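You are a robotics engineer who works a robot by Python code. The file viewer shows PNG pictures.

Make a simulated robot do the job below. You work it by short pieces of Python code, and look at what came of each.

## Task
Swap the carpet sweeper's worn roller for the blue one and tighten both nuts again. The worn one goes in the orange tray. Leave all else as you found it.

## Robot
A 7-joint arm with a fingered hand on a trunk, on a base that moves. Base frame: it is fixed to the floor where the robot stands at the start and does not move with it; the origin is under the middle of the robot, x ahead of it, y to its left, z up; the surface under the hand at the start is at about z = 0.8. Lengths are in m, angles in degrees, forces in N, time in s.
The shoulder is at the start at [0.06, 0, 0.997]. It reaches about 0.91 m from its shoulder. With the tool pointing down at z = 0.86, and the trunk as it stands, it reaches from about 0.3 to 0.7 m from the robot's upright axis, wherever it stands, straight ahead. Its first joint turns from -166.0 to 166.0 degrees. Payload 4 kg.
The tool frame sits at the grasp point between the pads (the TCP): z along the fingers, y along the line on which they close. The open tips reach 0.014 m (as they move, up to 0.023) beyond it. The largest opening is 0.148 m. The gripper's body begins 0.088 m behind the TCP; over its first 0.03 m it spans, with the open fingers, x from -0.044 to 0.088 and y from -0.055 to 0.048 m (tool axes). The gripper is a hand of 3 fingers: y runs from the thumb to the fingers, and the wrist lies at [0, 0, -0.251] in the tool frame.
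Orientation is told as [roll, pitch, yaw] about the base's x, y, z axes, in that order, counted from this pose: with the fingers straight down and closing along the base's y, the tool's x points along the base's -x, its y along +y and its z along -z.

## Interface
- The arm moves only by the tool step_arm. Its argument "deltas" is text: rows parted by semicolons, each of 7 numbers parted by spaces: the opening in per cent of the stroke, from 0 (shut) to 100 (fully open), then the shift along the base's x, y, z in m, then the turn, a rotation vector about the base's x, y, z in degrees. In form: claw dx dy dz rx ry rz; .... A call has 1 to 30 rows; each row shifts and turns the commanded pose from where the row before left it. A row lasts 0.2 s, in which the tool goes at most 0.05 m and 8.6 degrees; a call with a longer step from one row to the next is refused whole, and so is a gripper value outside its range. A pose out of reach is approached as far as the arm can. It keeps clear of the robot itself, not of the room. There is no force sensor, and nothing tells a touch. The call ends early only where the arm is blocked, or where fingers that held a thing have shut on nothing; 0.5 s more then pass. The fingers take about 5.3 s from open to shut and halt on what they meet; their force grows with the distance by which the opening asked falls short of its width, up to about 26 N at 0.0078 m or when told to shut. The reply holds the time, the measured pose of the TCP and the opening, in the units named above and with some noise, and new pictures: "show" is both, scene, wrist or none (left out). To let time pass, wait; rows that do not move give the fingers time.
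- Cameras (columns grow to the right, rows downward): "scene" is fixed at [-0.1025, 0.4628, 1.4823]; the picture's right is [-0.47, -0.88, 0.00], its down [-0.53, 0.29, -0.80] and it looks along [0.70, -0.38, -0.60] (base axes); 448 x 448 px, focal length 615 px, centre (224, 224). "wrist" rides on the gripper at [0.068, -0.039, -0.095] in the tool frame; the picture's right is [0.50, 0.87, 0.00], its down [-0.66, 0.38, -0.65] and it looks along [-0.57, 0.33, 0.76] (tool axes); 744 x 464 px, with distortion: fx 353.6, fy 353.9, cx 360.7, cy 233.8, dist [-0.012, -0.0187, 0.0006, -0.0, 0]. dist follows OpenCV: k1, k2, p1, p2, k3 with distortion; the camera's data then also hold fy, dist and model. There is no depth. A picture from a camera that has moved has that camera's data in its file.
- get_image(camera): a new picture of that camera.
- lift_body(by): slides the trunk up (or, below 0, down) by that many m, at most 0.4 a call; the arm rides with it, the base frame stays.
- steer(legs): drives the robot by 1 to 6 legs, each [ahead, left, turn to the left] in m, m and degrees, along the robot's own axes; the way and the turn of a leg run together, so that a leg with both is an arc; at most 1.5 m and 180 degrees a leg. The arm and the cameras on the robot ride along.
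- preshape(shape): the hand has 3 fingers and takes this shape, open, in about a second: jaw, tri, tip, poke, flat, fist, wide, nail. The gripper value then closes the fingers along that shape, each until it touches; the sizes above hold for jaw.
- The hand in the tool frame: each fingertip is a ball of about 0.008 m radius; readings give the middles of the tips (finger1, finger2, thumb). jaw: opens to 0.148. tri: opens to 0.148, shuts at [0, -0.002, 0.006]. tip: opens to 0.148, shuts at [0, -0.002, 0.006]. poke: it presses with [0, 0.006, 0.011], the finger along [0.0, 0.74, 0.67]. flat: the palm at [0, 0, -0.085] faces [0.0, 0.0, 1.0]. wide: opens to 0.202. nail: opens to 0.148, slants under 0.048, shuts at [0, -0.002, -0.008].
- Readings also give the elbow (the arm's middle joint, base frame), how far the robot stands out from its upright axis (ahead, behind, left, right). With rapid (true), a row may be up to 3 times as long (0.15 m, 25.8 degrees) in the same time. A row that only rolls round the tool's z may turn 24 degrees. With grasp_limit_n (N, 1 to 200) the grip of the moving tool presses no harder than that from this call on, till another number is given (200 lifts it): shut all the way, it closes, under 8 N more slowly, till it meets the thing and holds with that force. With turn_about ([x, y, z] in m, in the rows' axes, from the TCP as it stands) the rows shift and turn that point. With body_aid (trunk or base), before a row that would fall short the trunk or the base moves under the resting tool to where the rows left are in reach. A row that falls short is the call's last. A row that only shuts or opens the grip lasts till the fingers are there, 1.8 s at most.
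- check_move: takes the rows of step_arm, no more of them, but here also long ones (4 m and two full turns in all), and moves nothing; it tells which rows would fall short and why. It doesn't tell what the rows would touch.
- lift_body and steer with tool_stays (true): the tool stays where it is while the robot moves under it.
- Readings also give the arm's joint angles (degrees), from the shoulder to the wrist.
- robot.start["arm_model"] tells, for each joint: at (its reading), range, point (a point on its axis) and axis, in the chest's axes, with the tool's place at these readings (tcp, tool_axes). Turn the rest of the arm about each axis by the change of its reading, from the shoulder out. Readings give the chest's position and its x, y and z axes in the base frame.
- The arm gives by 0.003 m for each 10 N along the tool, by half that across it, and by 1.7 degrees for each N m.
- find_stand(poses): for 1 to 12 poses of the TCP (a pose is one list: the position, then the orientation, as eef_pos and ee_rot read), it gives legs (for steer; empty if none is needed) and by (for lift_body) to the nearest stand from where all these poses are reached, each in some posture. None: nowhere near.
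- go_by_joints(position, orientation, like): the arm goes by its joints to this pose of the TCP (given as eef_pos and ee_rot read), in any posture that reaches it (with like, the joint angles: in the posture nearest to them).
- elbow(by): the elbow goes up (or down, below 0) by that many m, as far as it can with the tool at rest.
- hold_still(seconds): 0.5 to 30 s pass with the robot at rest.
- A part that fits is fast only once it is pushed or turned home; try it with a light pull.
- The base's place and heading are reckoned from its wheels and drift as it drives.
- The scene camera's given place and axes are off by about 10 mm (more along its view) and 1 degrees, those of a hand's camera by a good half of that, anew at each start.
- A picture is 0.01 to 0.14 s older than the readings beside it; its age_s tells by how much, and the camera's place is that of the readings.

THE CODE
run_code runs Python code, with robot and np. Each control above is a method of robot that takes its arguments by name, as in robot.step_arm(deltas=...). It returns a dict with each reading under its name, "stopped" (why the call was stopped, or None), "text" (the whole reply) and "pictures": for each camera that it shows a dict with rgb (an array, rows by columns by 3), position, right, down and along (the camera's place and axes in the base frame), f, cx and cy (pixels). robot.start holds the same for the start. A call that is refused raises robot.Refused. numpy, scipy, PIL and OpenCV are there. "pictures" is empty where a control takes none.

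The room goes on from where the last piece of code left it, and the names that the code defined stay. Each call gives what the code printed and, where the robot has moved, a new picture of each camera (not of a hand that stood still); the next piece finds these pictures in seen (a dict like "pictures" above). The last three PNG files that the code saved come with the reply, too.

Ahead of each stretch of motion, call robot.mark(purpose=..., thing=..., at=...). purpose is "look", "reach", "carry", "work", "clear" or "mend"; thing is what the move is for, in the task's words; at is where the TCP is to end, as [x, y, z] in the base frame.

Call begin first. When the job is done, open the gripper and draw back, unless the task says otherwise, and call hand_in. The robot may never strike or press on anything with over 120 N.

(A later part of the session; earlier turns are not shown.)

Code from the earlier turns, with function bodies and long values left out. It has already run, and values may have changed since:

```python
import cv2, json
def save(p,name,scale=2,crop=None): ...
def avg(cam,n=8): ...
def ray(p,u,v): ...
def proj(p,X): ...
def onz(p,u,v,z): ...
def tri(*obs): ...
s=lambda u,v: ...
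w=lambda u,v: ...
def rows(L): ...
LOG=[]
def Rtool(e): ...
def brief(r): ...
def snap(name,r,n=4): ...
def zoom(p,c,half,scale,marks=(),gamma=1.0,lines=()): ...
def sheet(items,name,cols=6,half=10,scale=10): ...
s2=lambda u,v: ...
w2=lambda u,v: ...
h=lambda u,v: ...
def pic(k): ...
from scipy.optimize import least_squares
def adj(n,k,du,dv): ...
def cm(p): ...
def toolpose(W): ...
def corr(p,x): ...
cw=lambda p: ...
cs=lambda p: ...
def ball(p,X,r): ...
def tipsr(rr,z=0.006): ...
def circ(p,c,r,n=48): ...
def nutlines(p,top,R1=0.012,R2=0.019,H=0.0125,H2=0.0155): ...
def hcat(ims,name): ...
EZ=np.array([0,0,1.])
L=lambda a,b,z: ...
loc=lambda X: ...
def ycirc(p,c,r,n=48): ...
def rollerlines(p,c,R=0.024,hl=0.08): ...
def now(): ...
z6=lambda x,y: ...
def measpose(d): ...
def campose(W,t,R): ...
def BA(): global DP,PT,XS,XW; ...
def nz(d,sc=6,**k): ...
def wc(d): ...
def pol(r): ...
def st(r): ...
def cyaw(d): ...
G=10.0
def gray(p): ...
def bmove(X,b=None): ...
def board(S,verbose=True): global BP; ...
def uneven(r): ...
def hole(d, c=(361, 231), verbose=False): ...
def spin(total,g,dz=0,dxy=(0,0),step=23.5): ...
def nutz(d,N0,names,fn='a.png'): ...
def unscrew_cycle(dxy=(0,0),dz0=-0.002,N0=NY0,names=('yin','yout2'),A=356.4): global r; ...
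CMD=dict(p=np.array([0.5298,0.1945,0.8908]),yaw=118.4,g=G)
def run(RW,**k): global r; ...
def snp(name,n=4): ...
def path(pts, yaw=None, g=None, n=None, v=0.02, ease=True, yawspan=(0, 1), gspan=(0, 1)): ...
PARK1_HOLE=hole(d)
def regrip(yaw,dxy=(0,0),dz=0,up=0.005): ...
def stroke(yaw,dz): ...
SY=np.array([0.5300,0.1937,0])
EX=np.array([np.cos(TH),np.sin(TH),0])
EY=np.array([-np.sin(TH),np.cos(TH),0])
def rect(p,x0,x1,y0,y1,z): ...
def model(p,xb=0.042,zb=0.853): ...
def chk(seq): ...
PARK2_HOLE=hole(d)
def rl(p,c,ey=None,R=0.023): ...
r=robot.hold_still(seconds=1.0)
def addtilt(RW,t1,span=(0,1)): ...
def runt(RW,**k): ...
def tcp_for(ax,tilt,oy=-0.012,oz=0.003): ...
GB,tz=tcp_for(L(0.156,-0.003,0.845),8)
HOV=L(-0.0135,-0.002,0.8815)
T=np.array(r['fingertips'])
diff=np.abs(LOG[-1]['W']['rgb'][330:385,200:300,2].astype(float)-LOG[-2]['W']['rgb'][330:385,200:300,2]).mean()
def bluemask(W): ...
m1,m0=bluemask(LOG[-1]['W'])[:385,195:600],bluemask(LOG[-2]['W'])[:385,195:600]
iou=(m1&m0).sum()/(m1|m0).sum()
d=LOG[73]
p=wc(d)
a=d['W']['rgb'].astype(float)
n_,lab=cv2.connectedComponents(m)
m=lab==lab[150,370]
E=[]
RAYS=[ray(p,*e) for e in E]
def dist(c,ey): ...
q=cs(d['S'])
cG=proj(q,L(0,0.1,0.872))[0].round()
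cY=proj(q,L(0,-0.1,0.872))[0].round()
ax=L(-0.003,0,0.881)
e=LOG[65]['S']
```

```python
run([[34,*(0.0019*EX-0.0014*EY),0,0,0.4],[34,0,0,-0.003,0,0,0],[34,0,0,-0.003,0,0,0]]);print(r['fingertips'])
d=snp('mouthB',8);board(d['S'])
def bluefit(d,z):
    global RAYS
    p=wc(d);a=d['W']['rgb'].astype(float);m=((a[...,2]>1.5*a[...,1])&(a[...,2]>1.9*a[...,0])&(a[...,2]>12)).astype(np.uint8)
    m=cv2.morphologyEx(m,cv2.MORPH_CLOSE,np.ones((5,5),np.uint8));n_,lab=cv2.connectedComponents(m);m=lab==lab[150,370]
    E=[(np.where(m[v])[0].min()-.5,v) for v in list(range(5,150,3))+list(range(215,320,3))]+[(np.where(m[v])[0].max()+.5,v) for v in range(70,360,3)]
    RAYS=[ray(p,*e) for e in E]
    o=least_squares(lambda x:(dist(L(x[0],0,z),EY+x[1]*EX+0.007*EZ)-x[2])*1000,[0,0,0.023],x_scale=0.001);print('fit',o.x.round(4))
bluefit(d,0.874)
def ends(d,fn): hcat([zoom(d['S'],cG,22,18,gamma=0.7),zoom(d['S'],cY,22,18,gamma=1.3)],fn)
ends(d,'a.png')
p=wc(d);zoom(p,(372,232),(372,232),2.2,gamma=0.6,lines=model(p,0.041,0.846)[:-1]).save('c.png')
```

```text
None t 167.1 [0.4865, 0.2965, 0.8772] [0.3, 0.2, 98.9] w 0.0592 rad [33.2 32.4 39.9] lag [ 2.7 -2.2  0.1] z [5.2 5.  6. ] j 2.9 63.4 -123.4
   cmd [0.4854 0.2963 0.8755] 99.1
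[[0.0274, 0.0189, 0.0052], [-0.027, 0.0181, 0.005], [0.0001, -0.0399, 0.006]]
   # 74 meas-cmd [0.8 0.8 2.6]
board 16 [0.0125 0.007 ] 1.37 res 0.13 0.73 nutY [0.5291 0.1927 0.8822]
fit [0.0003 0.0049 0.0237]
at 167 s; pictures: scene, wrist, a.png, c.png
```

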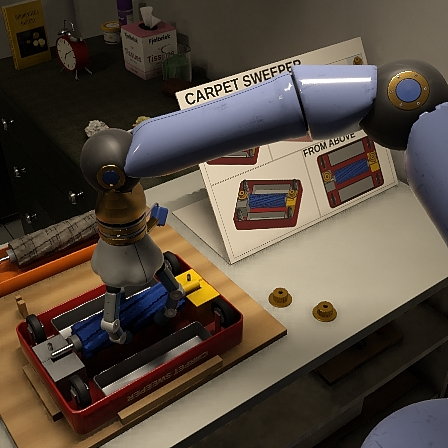

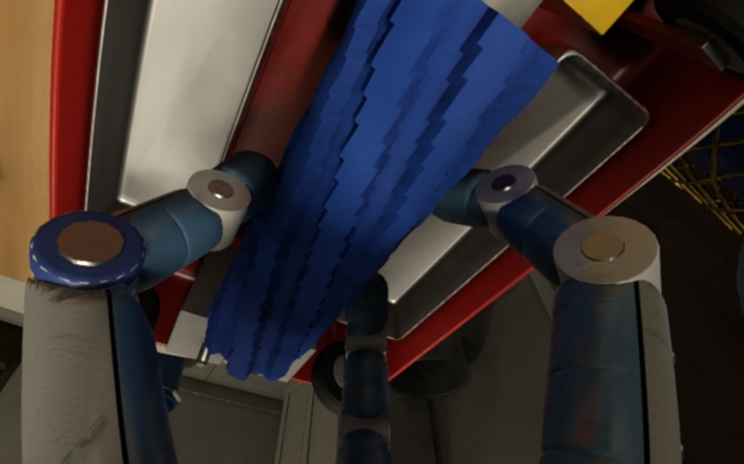

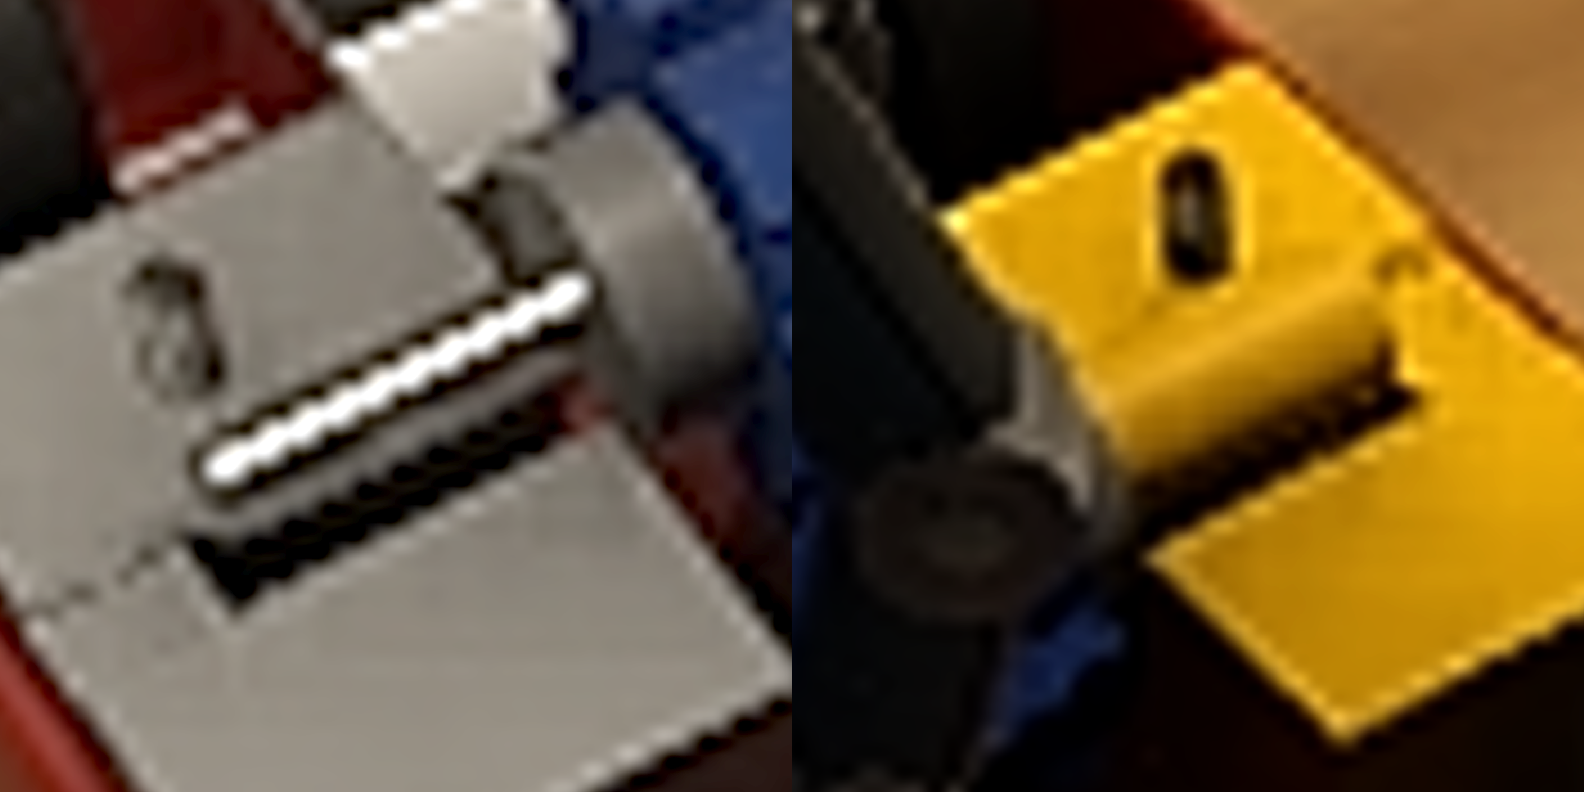

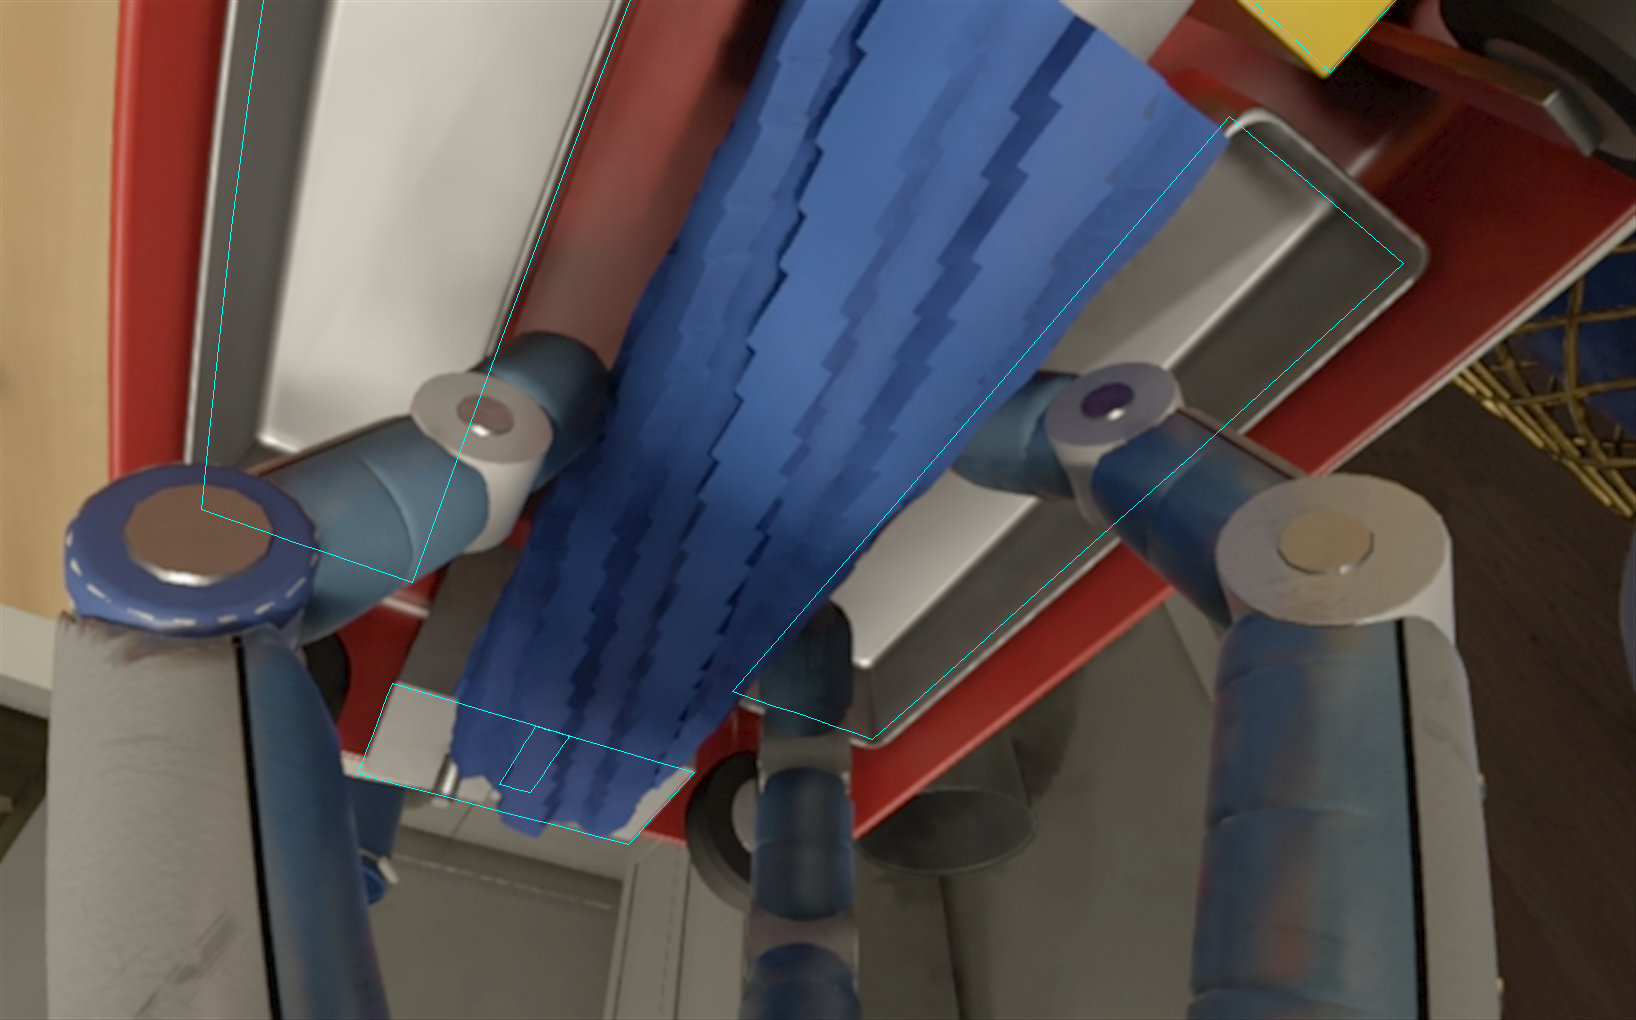

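```python
run([[34,*(-0.0004*EX-0.002*EZ),0,0,0],[34,0,0,-0.003,0,0,0],[34,0,0,-0.003,0,0,0],[34,0,0,-0.002,0,0,0]]);print(r['fingertips'])
d=snp('halfB',8);board(d['S']);bluefit(d,0.865);ends(d,'a.png')
```

```text
None t 168.4 [0.4859, 0.297, 0.8677] [0.2, 0.2, 98.9] w 0.0592 rad [32.3 32.7 39.9] lag [ 1.9 -1.9  0.1] z [3.9 4.4 6. ] j 2.8 62.8 -122.8
   cmd [0.485  0.2963 0.8655] 99.1
[[0.027, 0.0178, 0.0039], [-0.0274, 0.018, 0.0044], [0.0001, -0.0399, 0.006]]
   # 75 meas-cmd [0.8 1.2 2. ]
board 15 [0.0123 0.007 ] 1.33 res 0.13 0.75 nutY [0.529  0.1926 0.8822]
fit [0.0006 0.0017 0.0234]
at 168 s; pictures: scene, wrist, a.png
```

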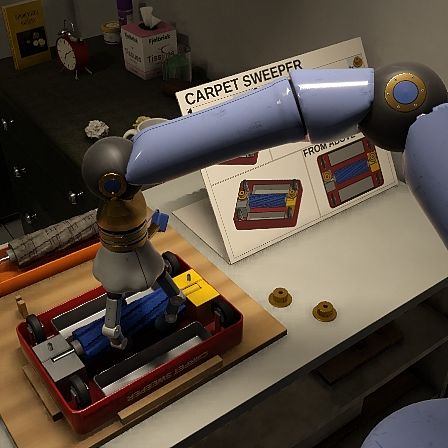

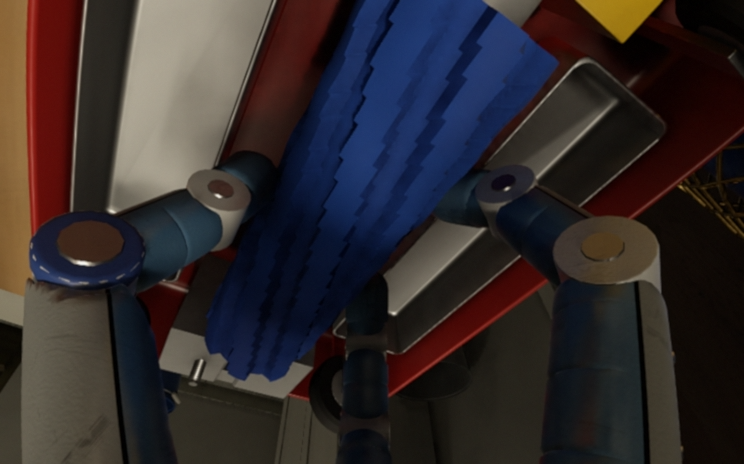

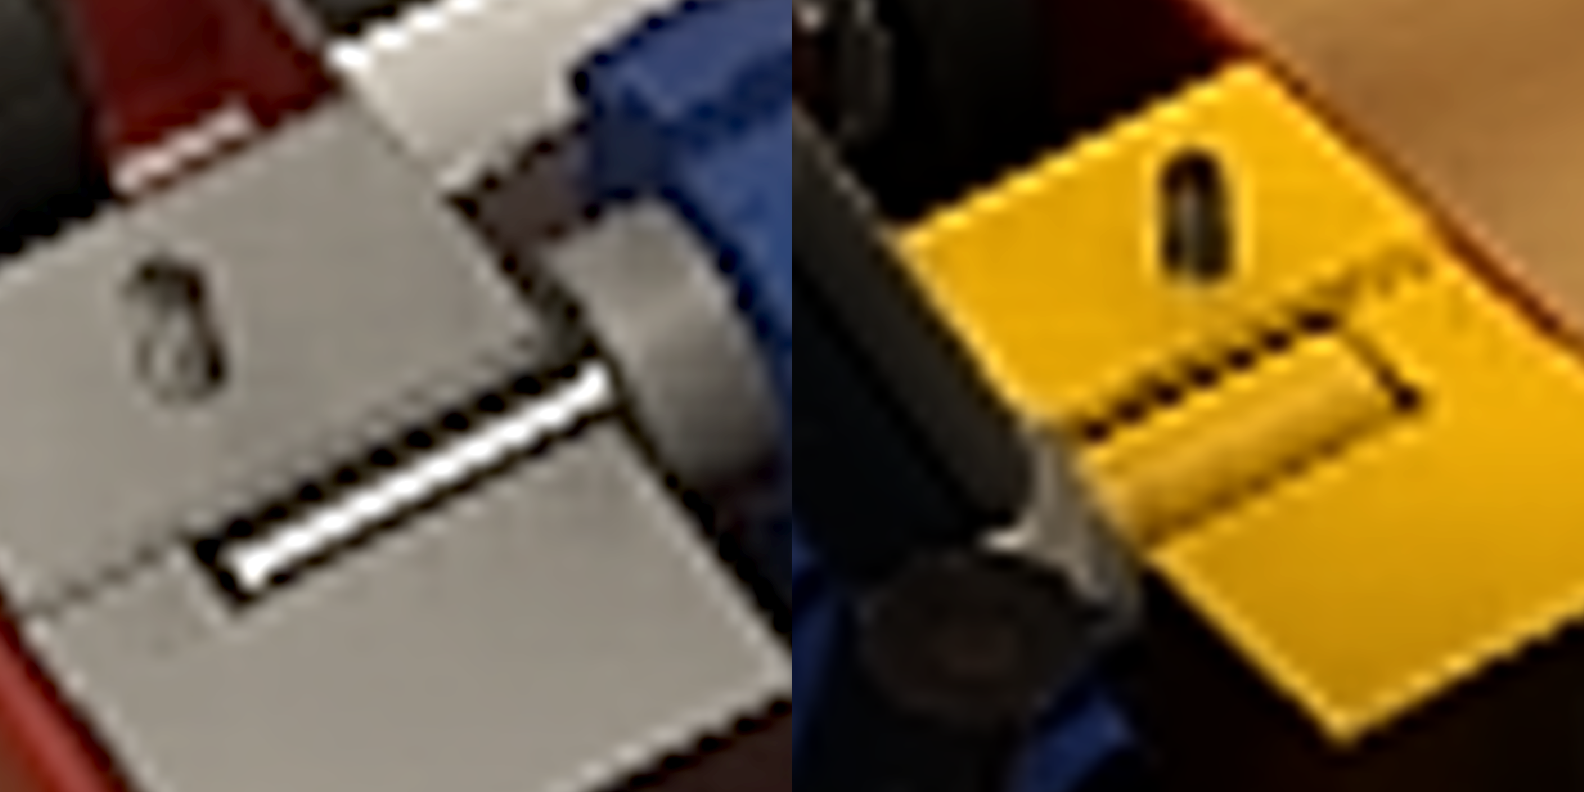

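```python
robot.mark(purpose='work',thing='blue roller',at=(CMD['p']-[0,0,0.008]).tolist())
run([[34,0,0,-0.003,0,0,0],[34,0,0,-0.003,0,0,0],[34,0,0,-0.002,0,0,0]]);print(r['fingertips'])
d=snp('seatB',8);board(d['S']);bluefit(d,0.8595);ends(d,'a.png');ends(LOG[59],'b.png')
```

```text
None t 169.2 [0.4848, 0.2964, 0.8604] [0.1, 0.0, 98.9] w 0.0594 rad [32.3 32.7 39.9] lag [ 1.9 -1.9  0.1] z [3.9 4.4 6. ] j 2.8 62.4 -122.6
   cmd [0.485  0.2963 0.8575] 99.1
[[0.027, 0.0178, 0.0039], [-0.0274, 0.018, 0.0044], [0.0001, -0.0399, 0.006]]
   # 76 meas-cmd [0.1 0.7 3.8]
board 15 [0.0123 0.007 ] 1.33 res 0.12 0.63 nutY [0.529  0.1926 0.8822]
fit [-0.0002  0.0009  0.0234]
at 169 s; pictures: scene, wrist, a.png, b.png
```

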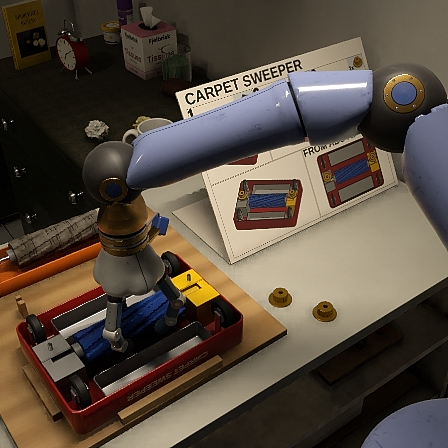

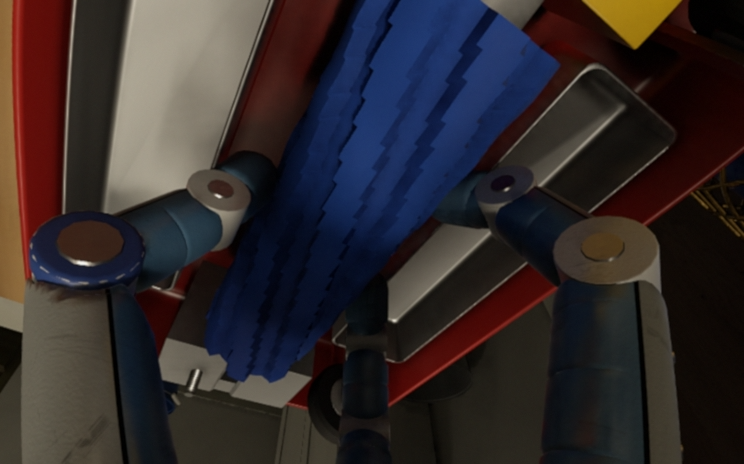

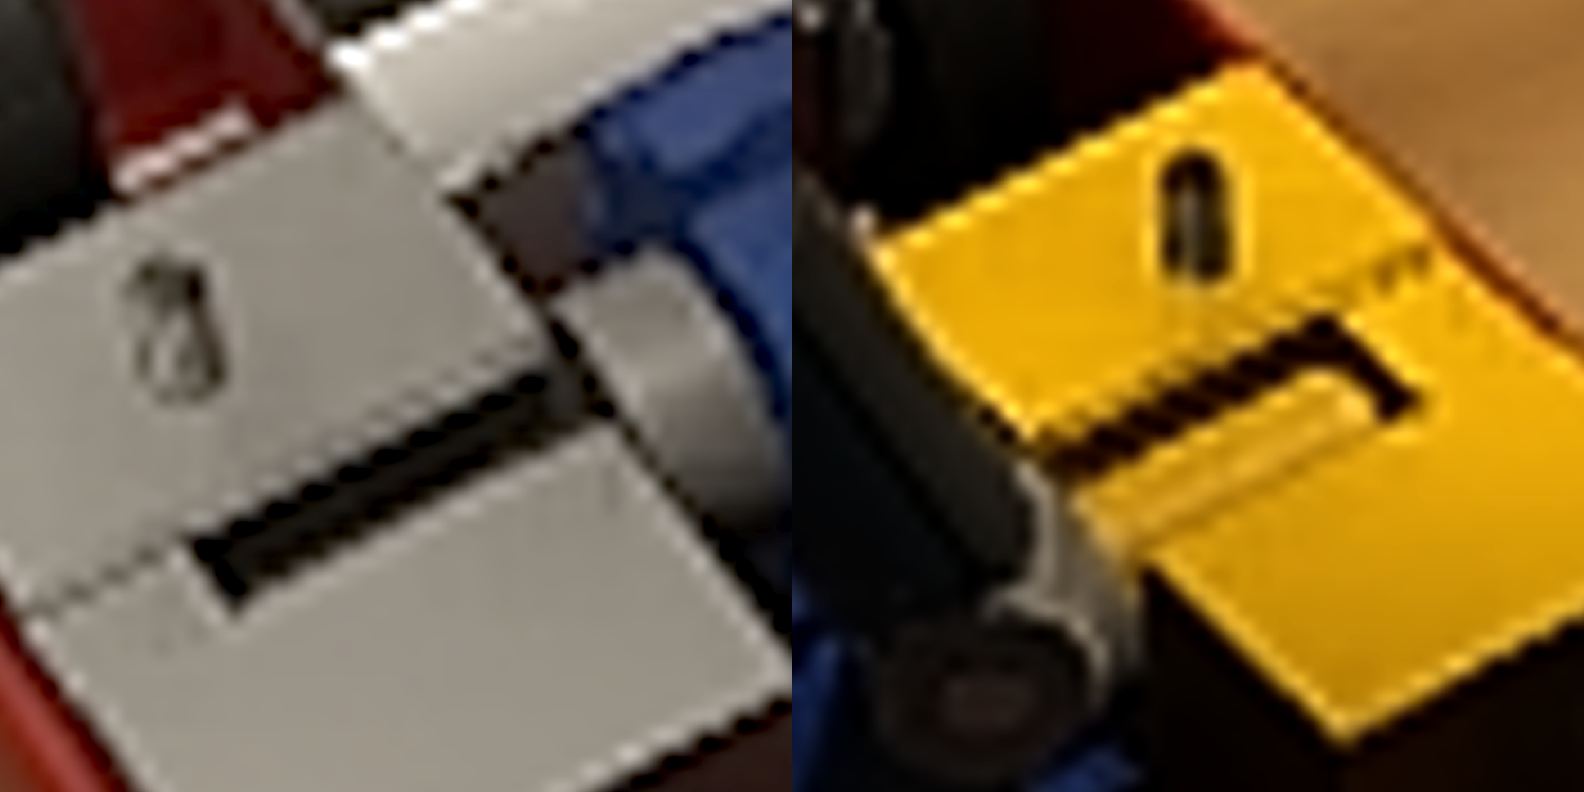

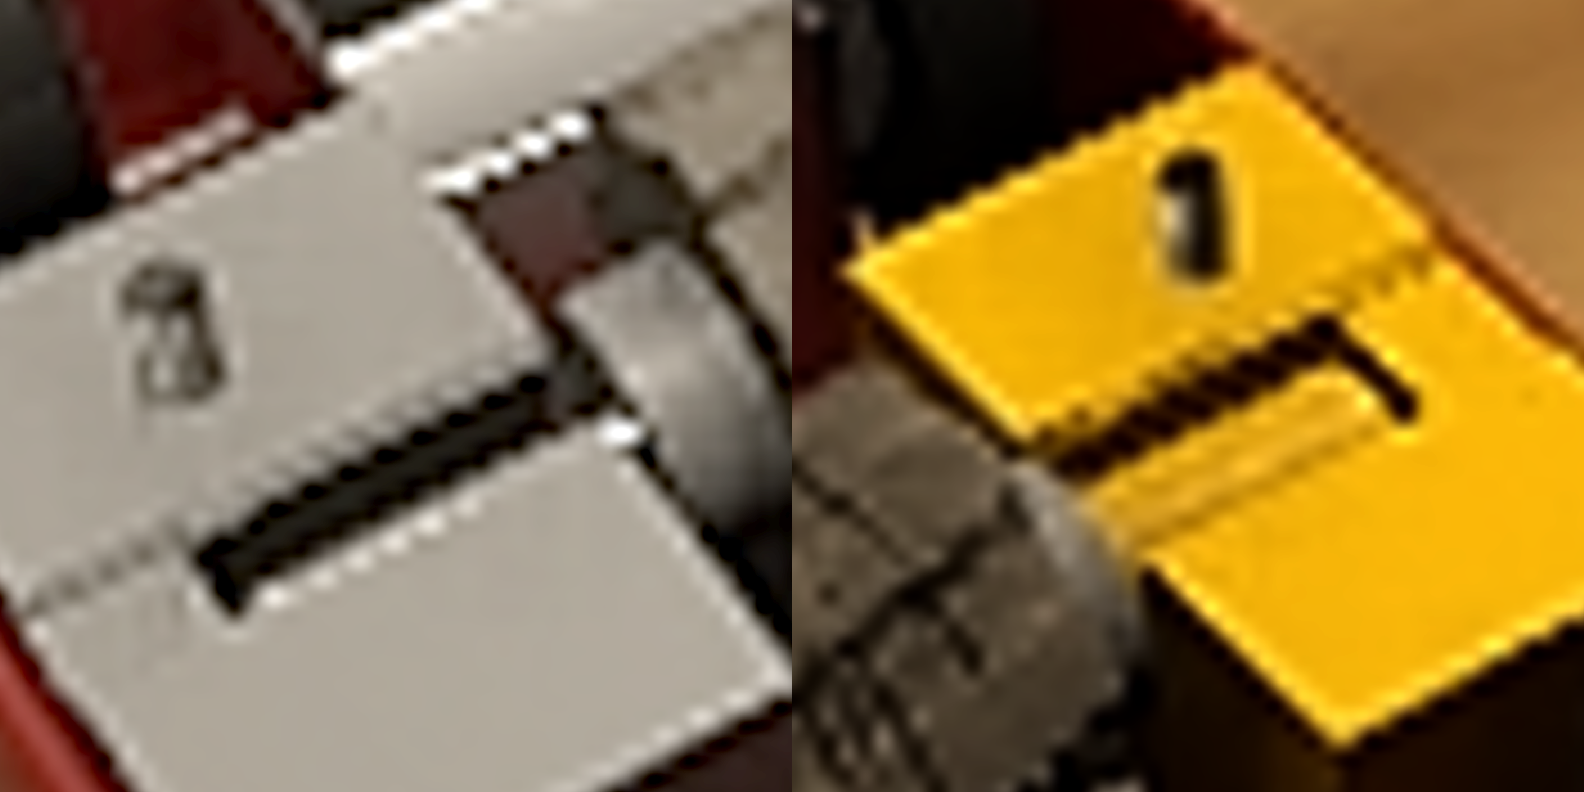

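```python
robot.mark(purpose='clear',thing='blue roller',at=(CMD['p']+[0,0,0.05]).tolist())
run([[56,0,0,0,0,0,0]]);print(r['fingertips'])
d=snp('relB');ends(d,'b.png')
N1=onz(wc(LOG[38]),*PARK1_HOLE[:2],0.8163);N2=onz(wc(LOG[60]),*PARK2_HOLE[:2],0.8163);print(N1,N2)
if pol(r)[:,0].min()>46:
    robot.mark(purpose='reach',thing='nut for the yellow block',at=[N1[0],N1[1],0.819])
    RW=[[56,0,0,0.006,0,0,0],[56,0,0,0.012,0,0,0]];CMD['p']+=[0,0,0.018]
    RW+=path([CMD['p']+[0,0,0.075],[0.485,0.17,0.945],[N1[0],N1[1],0.94],[N1[0],N1[1],0.88],[N1[0],N1[1],0.834]],g=24,n=15,gspan=(0.2,0.75));CMD['p']-=[0,0,0.018]
    run(RW);d=snp('overN1');board(d['S']);p=wc(d);c=proj(p,N1)[0];hc=hole(d,c);print(c,hc,onz(p,*hc[:2],0.8163),tri((p,*hc[:2]),(wc(LOG[38]),*PARK1_HOLE[:2])))
    zoom(p,(362,195),(110,90),6,gamma=0.6,lines=nutlines(p,N1,R1=0.0117,R2=0.0185,H=0.0125,H2=0.0155)).save('a.png');ends(d,'b.png')
```

```text
None t 170.8 [0.4849, 0.2953, 0.8598] [0.2, 0.2, 98.8] w 0.0819 rad [48.4 48.7 49.4] lag [-0.4 -0.4  0.3] z [6.1 6.1 5.9] j 2.8 62.3 -122.6
   cmd [0.485  0.2963 0.8575] 99.1
[[0.0421, 0.0238, 0.0061], [-0.042, 0.0247, 0.0061], [0.0003, -0.0494, 0.0059]]
   # 77 meas-cmd [ 0.1 -0.   2.4]
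[0.4847306  0.05633404 0.8163    ] [0.42402299 0.0116221  0.8163    ]
None t 174.7 [0.4831, 0.0542, 0.8362] [0.1, 0.0, 98.9] w 0.0334 rad [25.5 24.8 24.5] lag [-0.5  0.7  0. ] z [6.2 6.1 5.4] j 42.3 67.7 -141.8
   cmd [0.4847 0.0563 0.834 ] 99.1
   # 78 meas-cmd [-1.5 -0.7  2.9]
board 17 [0.0126 0.0071] 1.39 res 0.1 0.78 nutY [0.5292 0.1927 0.8822]
[355.69086299 202.52986013] (np.float64(358.4408629878158), np.float64(204.0298601256745), 0.97) [0.48344567 0.05622551 0.8163    ] (array([0.4839, 0.0558, 0.8174]), [0.0001, 0.0001])
at 175 s; pictures: scene, wrist, a.png, b.png
```

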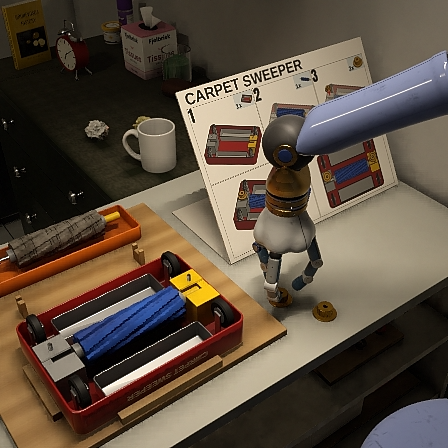

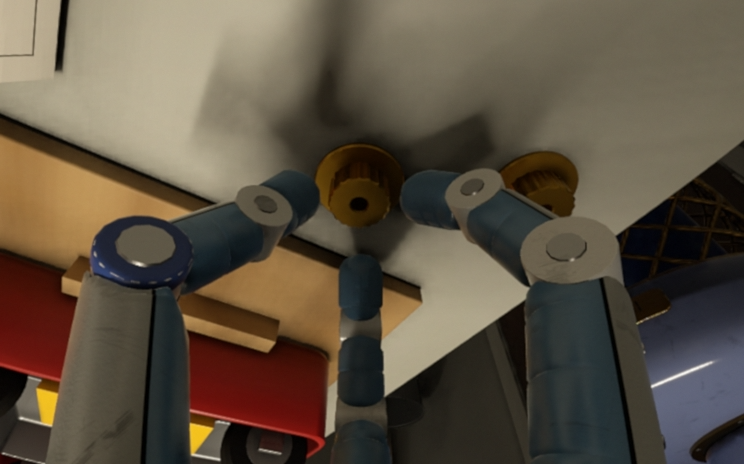

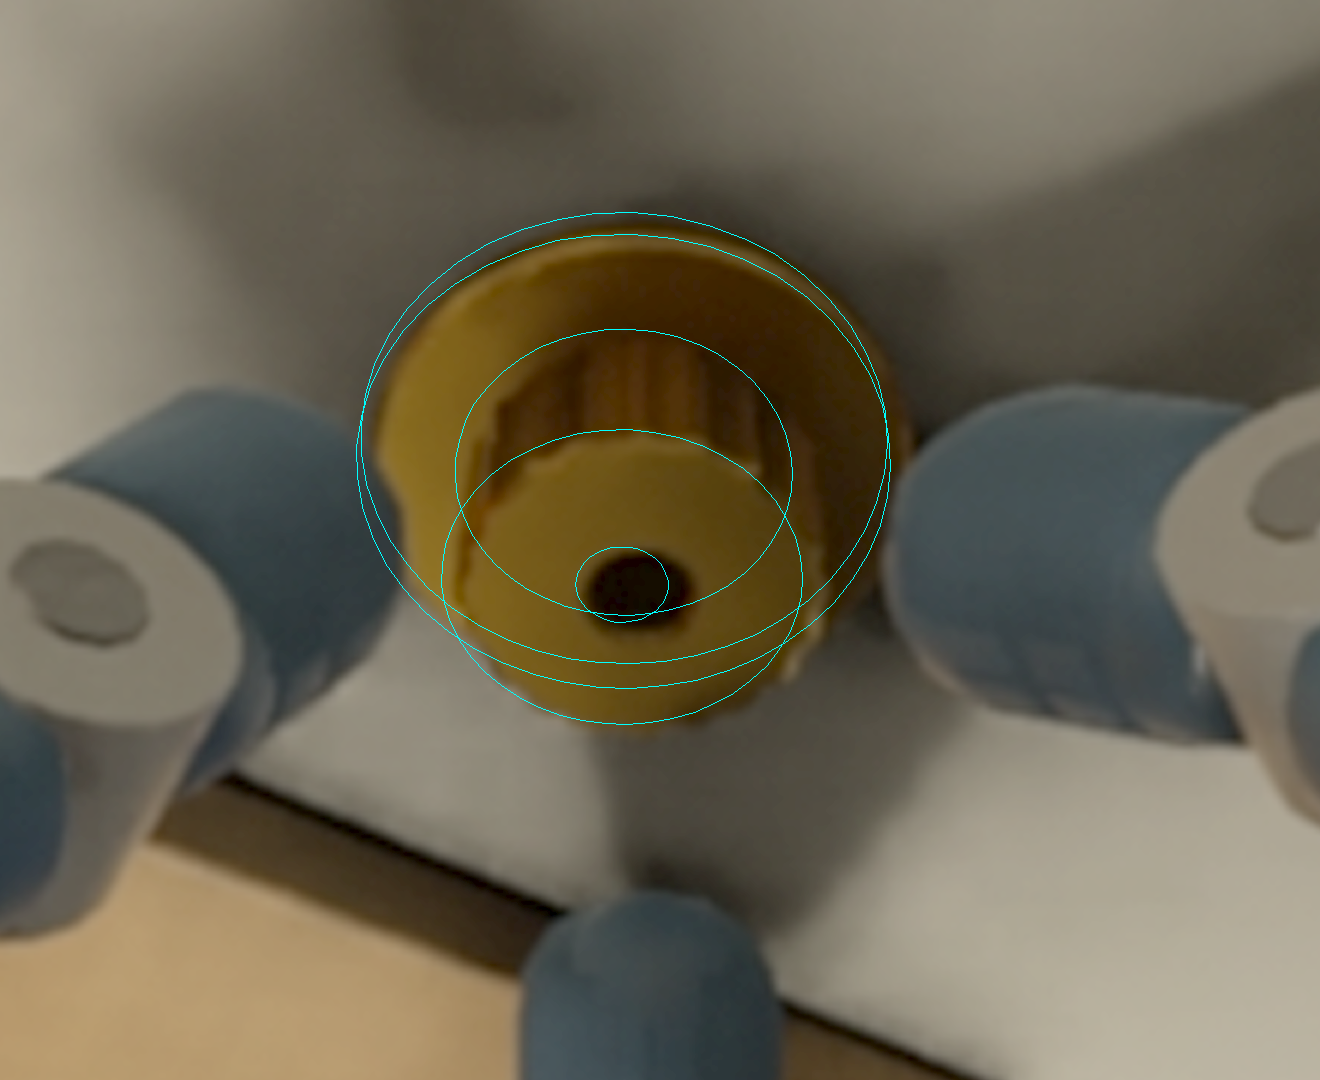

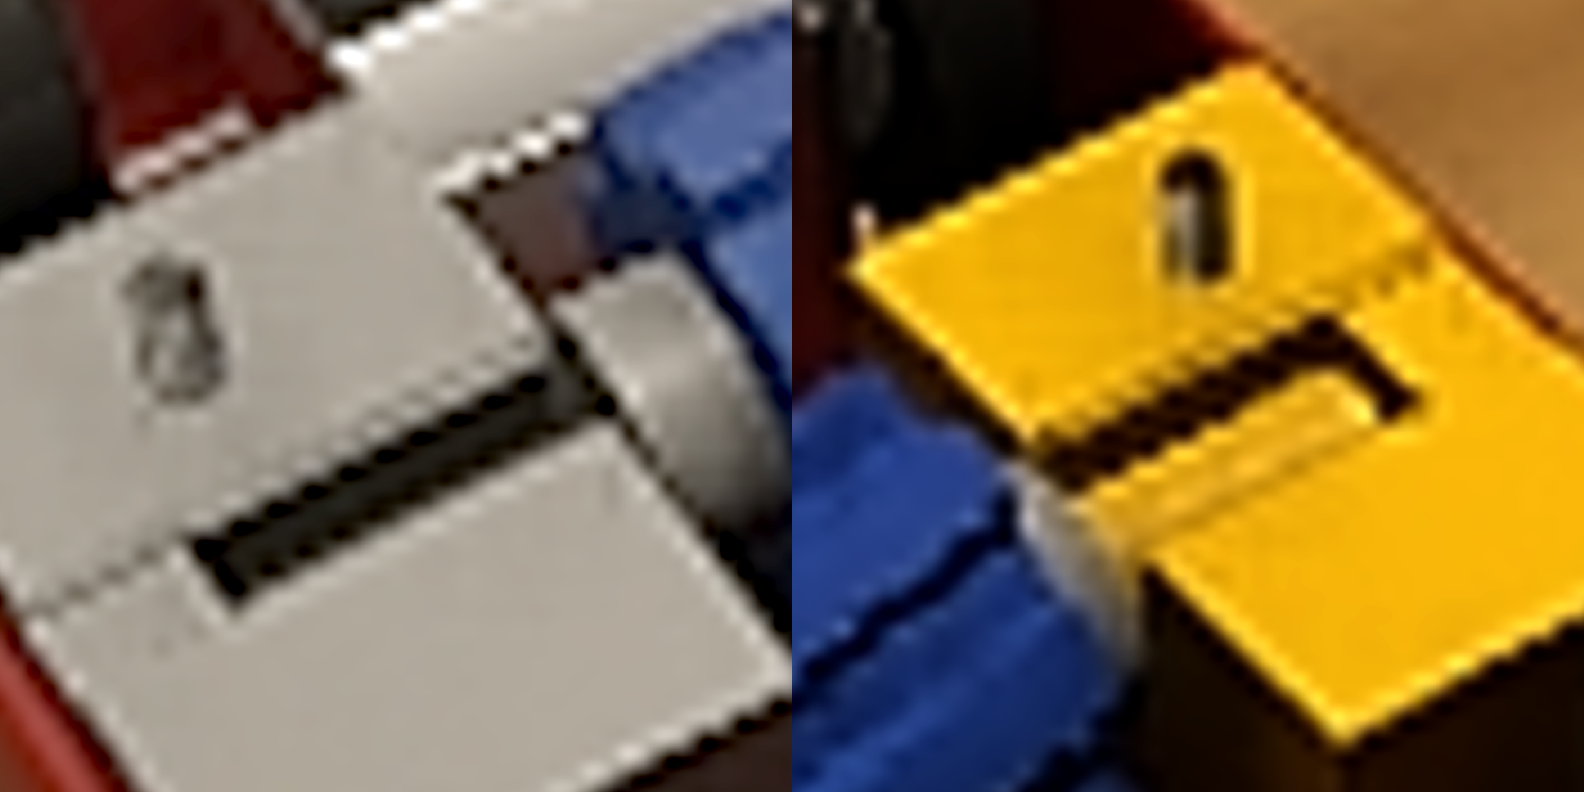

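```python
CMD['p']+=np.array([-1.0,-0.3,2.3])/1000
run([[22,0.0005,0.0004,-0.007,0,0,0],[22,0,0,-0.007,0,0,0],[22,0,0,-0.0035,0,0,0]])
d=snp('atN1');print(hole(d))
run([[G,0,0,0,0,0,0],[G,0,0,0,0,0,0]],grasp_limit_n=7)
d=snp('gripN1');hc=hole(d);print(hc)
if not uneven(r) and hc[2]>0.8:
    robot.mark(purpose='carry',thing='nut for the yellow block',at=[SY[0],SY[1],0.889])
    RW=[[G,0,0,0.004,0,0,0],[G,0,0,0.008,0,0,0]];CMD['p']+=[0,0,0.012]
    RW+=path([CMD['p']+[0,0,0.095],[0.515,0.15,0.925],SY+[0,0,0.922],SY+[0,0,0.900]],yaw=118.4,n=12);CMD['p']-=[0,0,0.012]
    run(RW);d=snp('hovY',8);board(d['S']);print(hole(d))
    p=wc(d);zoom(p,(380,210),(130,110),6,gamma=0.6,lines=model(p)[2:3]).save('a.png')
    zoom(d['S'],(190,275),25,16,gamma=0.6).save('b.png')
```

```text
None t 175.6 [0.4844, 0.0561, 0.8165] [0.2, 0.0, 98.9] w 0.0318 rad [24.3 24.1 22.9] lag [-0.3  0.3  0.4] z [6.  6.2 6.1] j 40.8 65.6 -140.4
   cmd [0.4842 0.0564 0.8188] 99.1
   # 79 meas-cmd [ 0.3  0.  -0.8]
(361.75, 232.0, 0.97)
None t 176.8 [0.4845, 0.0562, 0.8166] [0.1, 0.0, 98.9] w 0.0218 rad [18.6 17.2 17.2] lag [1.2 0.4 0.2] z [5.5 5.9 6.1] j 40.8 65.6 -140.4
   cmd [0.4842 0.0564 0.8188] 99.1
   # 80 meas-cmd [ 0.3  0.1 -0.7]
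(363.0, 234.0, 0.98)
None t 180.1 [0.53, 0.1938, 0.8998] [0.2, -0.1, 118.3] w 0.022 rad [18.8 17.  17.2] lag [0.6 0.4 0.2] z [4.9 4.9 6.1] j 18.5 69.0 -153.5
   cmd [0.53   0.1937 0.9   ] 118.4
   # 81 meas-cmd [ 0.3  0.3 -0.2]
board 17 [0.0126 0.0071] 1.4 res 0.12 0.79 nutY [0.5292 0.1927 0.8822]
(362.75, 234.0, 0.98)
at 180 s; pictures: scene, wrist, a.png, b.png
```

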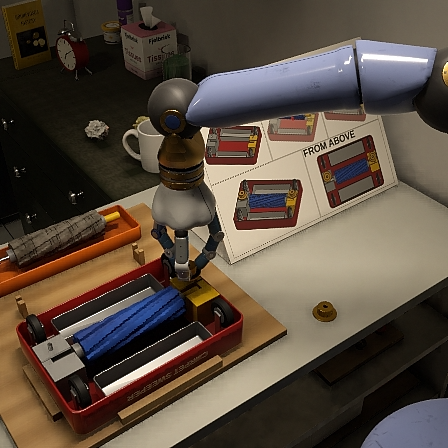

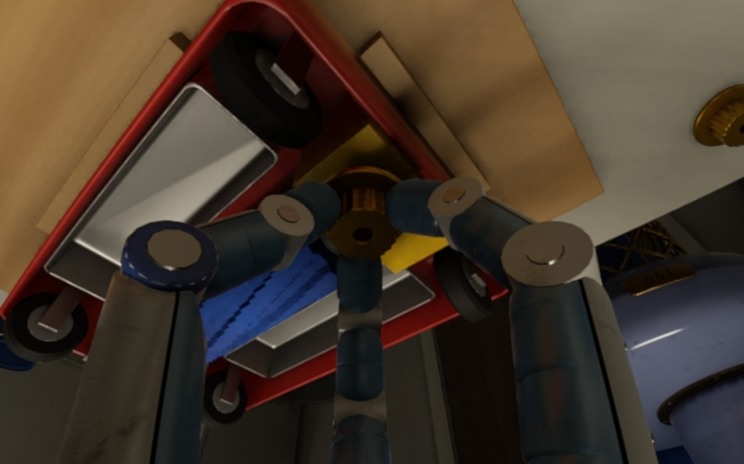

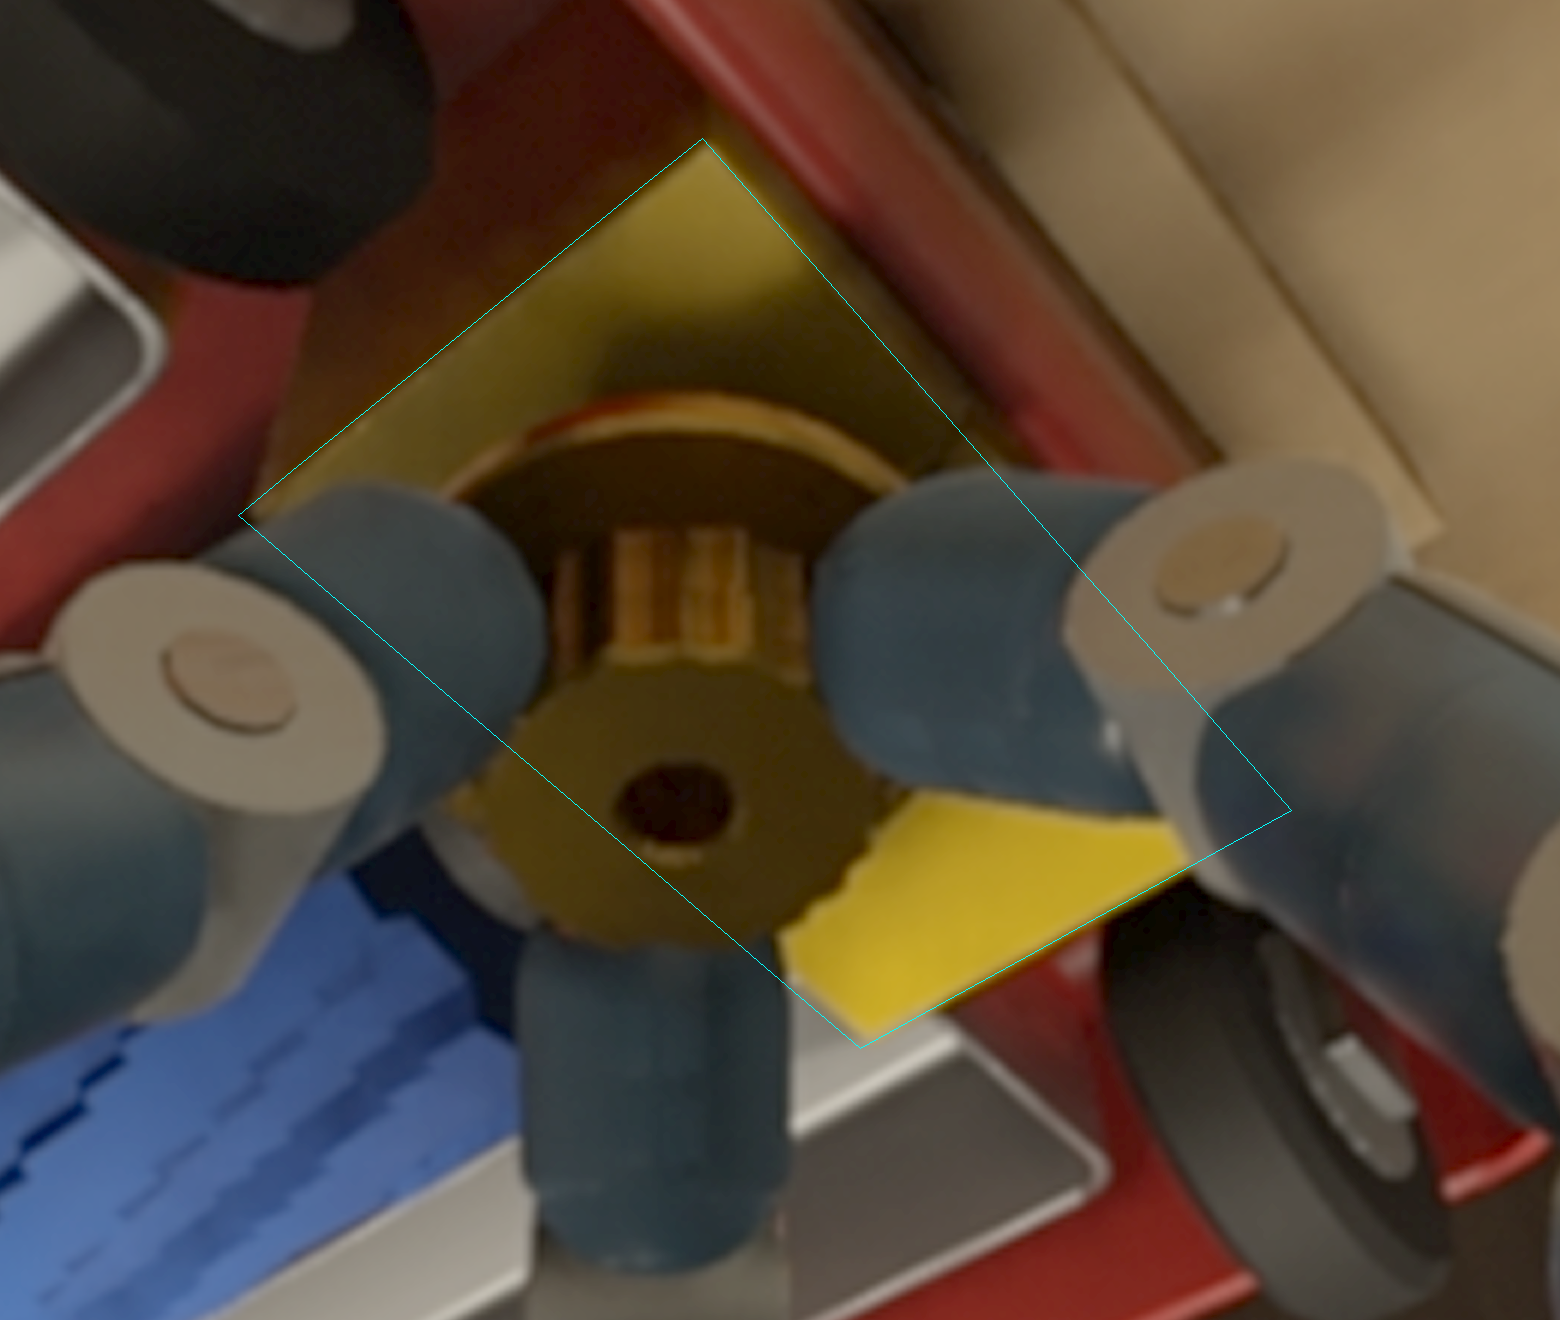

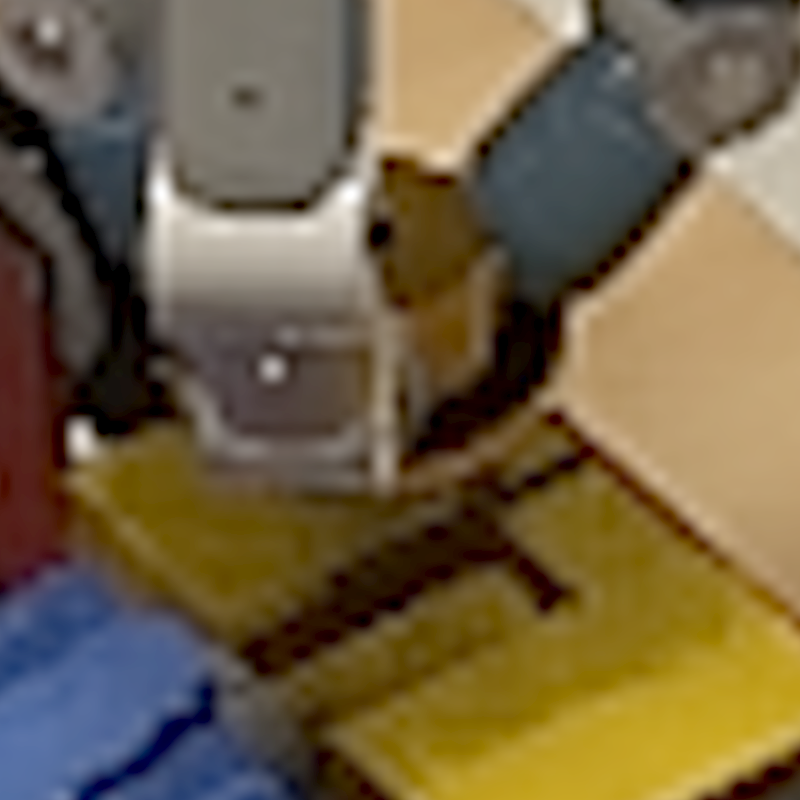

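```python
def match(ga,ca,gb,cb,hw=9,sr=8,up=6):
    T=cv2.resize(cv2.getRectSubPix(ga,(2*hw+1,2*hw+1),tuple(map(float,ca))),None,fx=up,fy=up,interpolation=cv2.INTER_CUBIC)
    I=cv2.resize(cv2.getRectSubPix(gb,(2*(hw+sr)+1,2*(hw+sr)+1),tuple(map(float,cb))),None,fx=up,fy=up,interpolation=cv2.INTER_CUBIC)
    _,mv,_,ml=cv2.minMaxLoc(cv2.matchTemplate(I,T,cv2.TM_CCOEFF_NORMED));return np.array(cb)+np.array(ml)/up-sr,mv
def relcam(ref,cur,F):
    pa,pb=wc(ref),wc(cur);ga,gb=gray(ref['W']),gray(cur['W']);M=[]
    for c,z in F:
        X=onz(pa,*c,z);c2,mv=match(ga,c,gb,proj(pb,X)[0])
        if mv>0.8:M.append((X,c2))
    f=lambda x:np.concatenate([(proj(corr(pb,x),X)[0]-c)/0.3 for X,c in M]+[x[:3]/0.002,x[3:]/0.003])
    o=least_squares(f,np.zeros(6),loss='soft_l1',x_scale=0.001);print(len(M),'res',(np.median(abs(o.fun))*.3).round(2))
    return pa,corr(pb,o.x)
FY=[((370,136),0.8664),((399,287),0.8664),((270,163),0.846),((281,88),0.868),((376,37),0.82),((609,200),0.811),((433,307),0.846),((37,339),0.868),((186,93),0.846),((479,296),0.868),((216,406),0.868),((264,387),0.846),((35,274),0.846)]
ref=LOG[34];cur=LOG[81]
def nutoffset(ref,cur,F,ztop,sc):
    pa,pb=relcam(ref,cur,F);A=onz(pa,*hole(ref)[:2],ztop)
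    dz=pb['position'][2]-pa['position'][2];print('cam shift',((pb['position']-pa['position'])*1000).round(2))
    for e in (0,0.0007,0.0014): print(e,((onz(pb,*hole(cur)[:2],ztop+dz+e)-A)*1000).round(2))
    ga,gb=gray(ref['W']),gray(cur['W'])
    for c in [(287,214),(451,195),(360,318)]: print('finger',(match(ga,c,gb,c,hw=12)[0]-c).round(1))
    return pa,pb
pa,pb=nutoffset(ref,cur,FY,0.8880,None)
for k,zt in ((30,0.8843),(32,0.8852)):
    _,pk=relcam(ref,LOG[k],FY);print(k,((onz(pk,*hole(LOG[k])[:2],zt)-onz(pa,*hole(ref)[:2],0.888))*1000).round(2),((pk['position']-pa['position'])*1000).round(2),hole(LOG[k]))
hcat([zoom(x['S'],(190,275),20,13,gamma=0.6) for x in (LOG[32],ref,cur)],'a.png')
hcat([nz(x,4.5) for x in (LOG[32],ref,cur)],'b.png')
```

```text
13 res 0.14
cam shift [0.63 0.31 8.1 ]
0 [-1.29  0.61  8.1 ]
0.0007 [-0.77  0.3   8.8 ]
0.0014 [-0.25 -0.02  9.5 ]
finger [1.2 0.8]
finger [3.5 1.2]
finger [-1.3  3.3]
13 res 0.06
30 [ 0.35 -0.03 -3.7 ] [ 0.82  0.12 -3.04] (360.5, 231.5, 0.96)
13 res 0.13
32 [ 0.32  0.02 -2.8 ] [ 0.78 -0.19 -2.75] (360.25, 232.75, 0.98)
at 180 s; pictures: a.png, b.png
```

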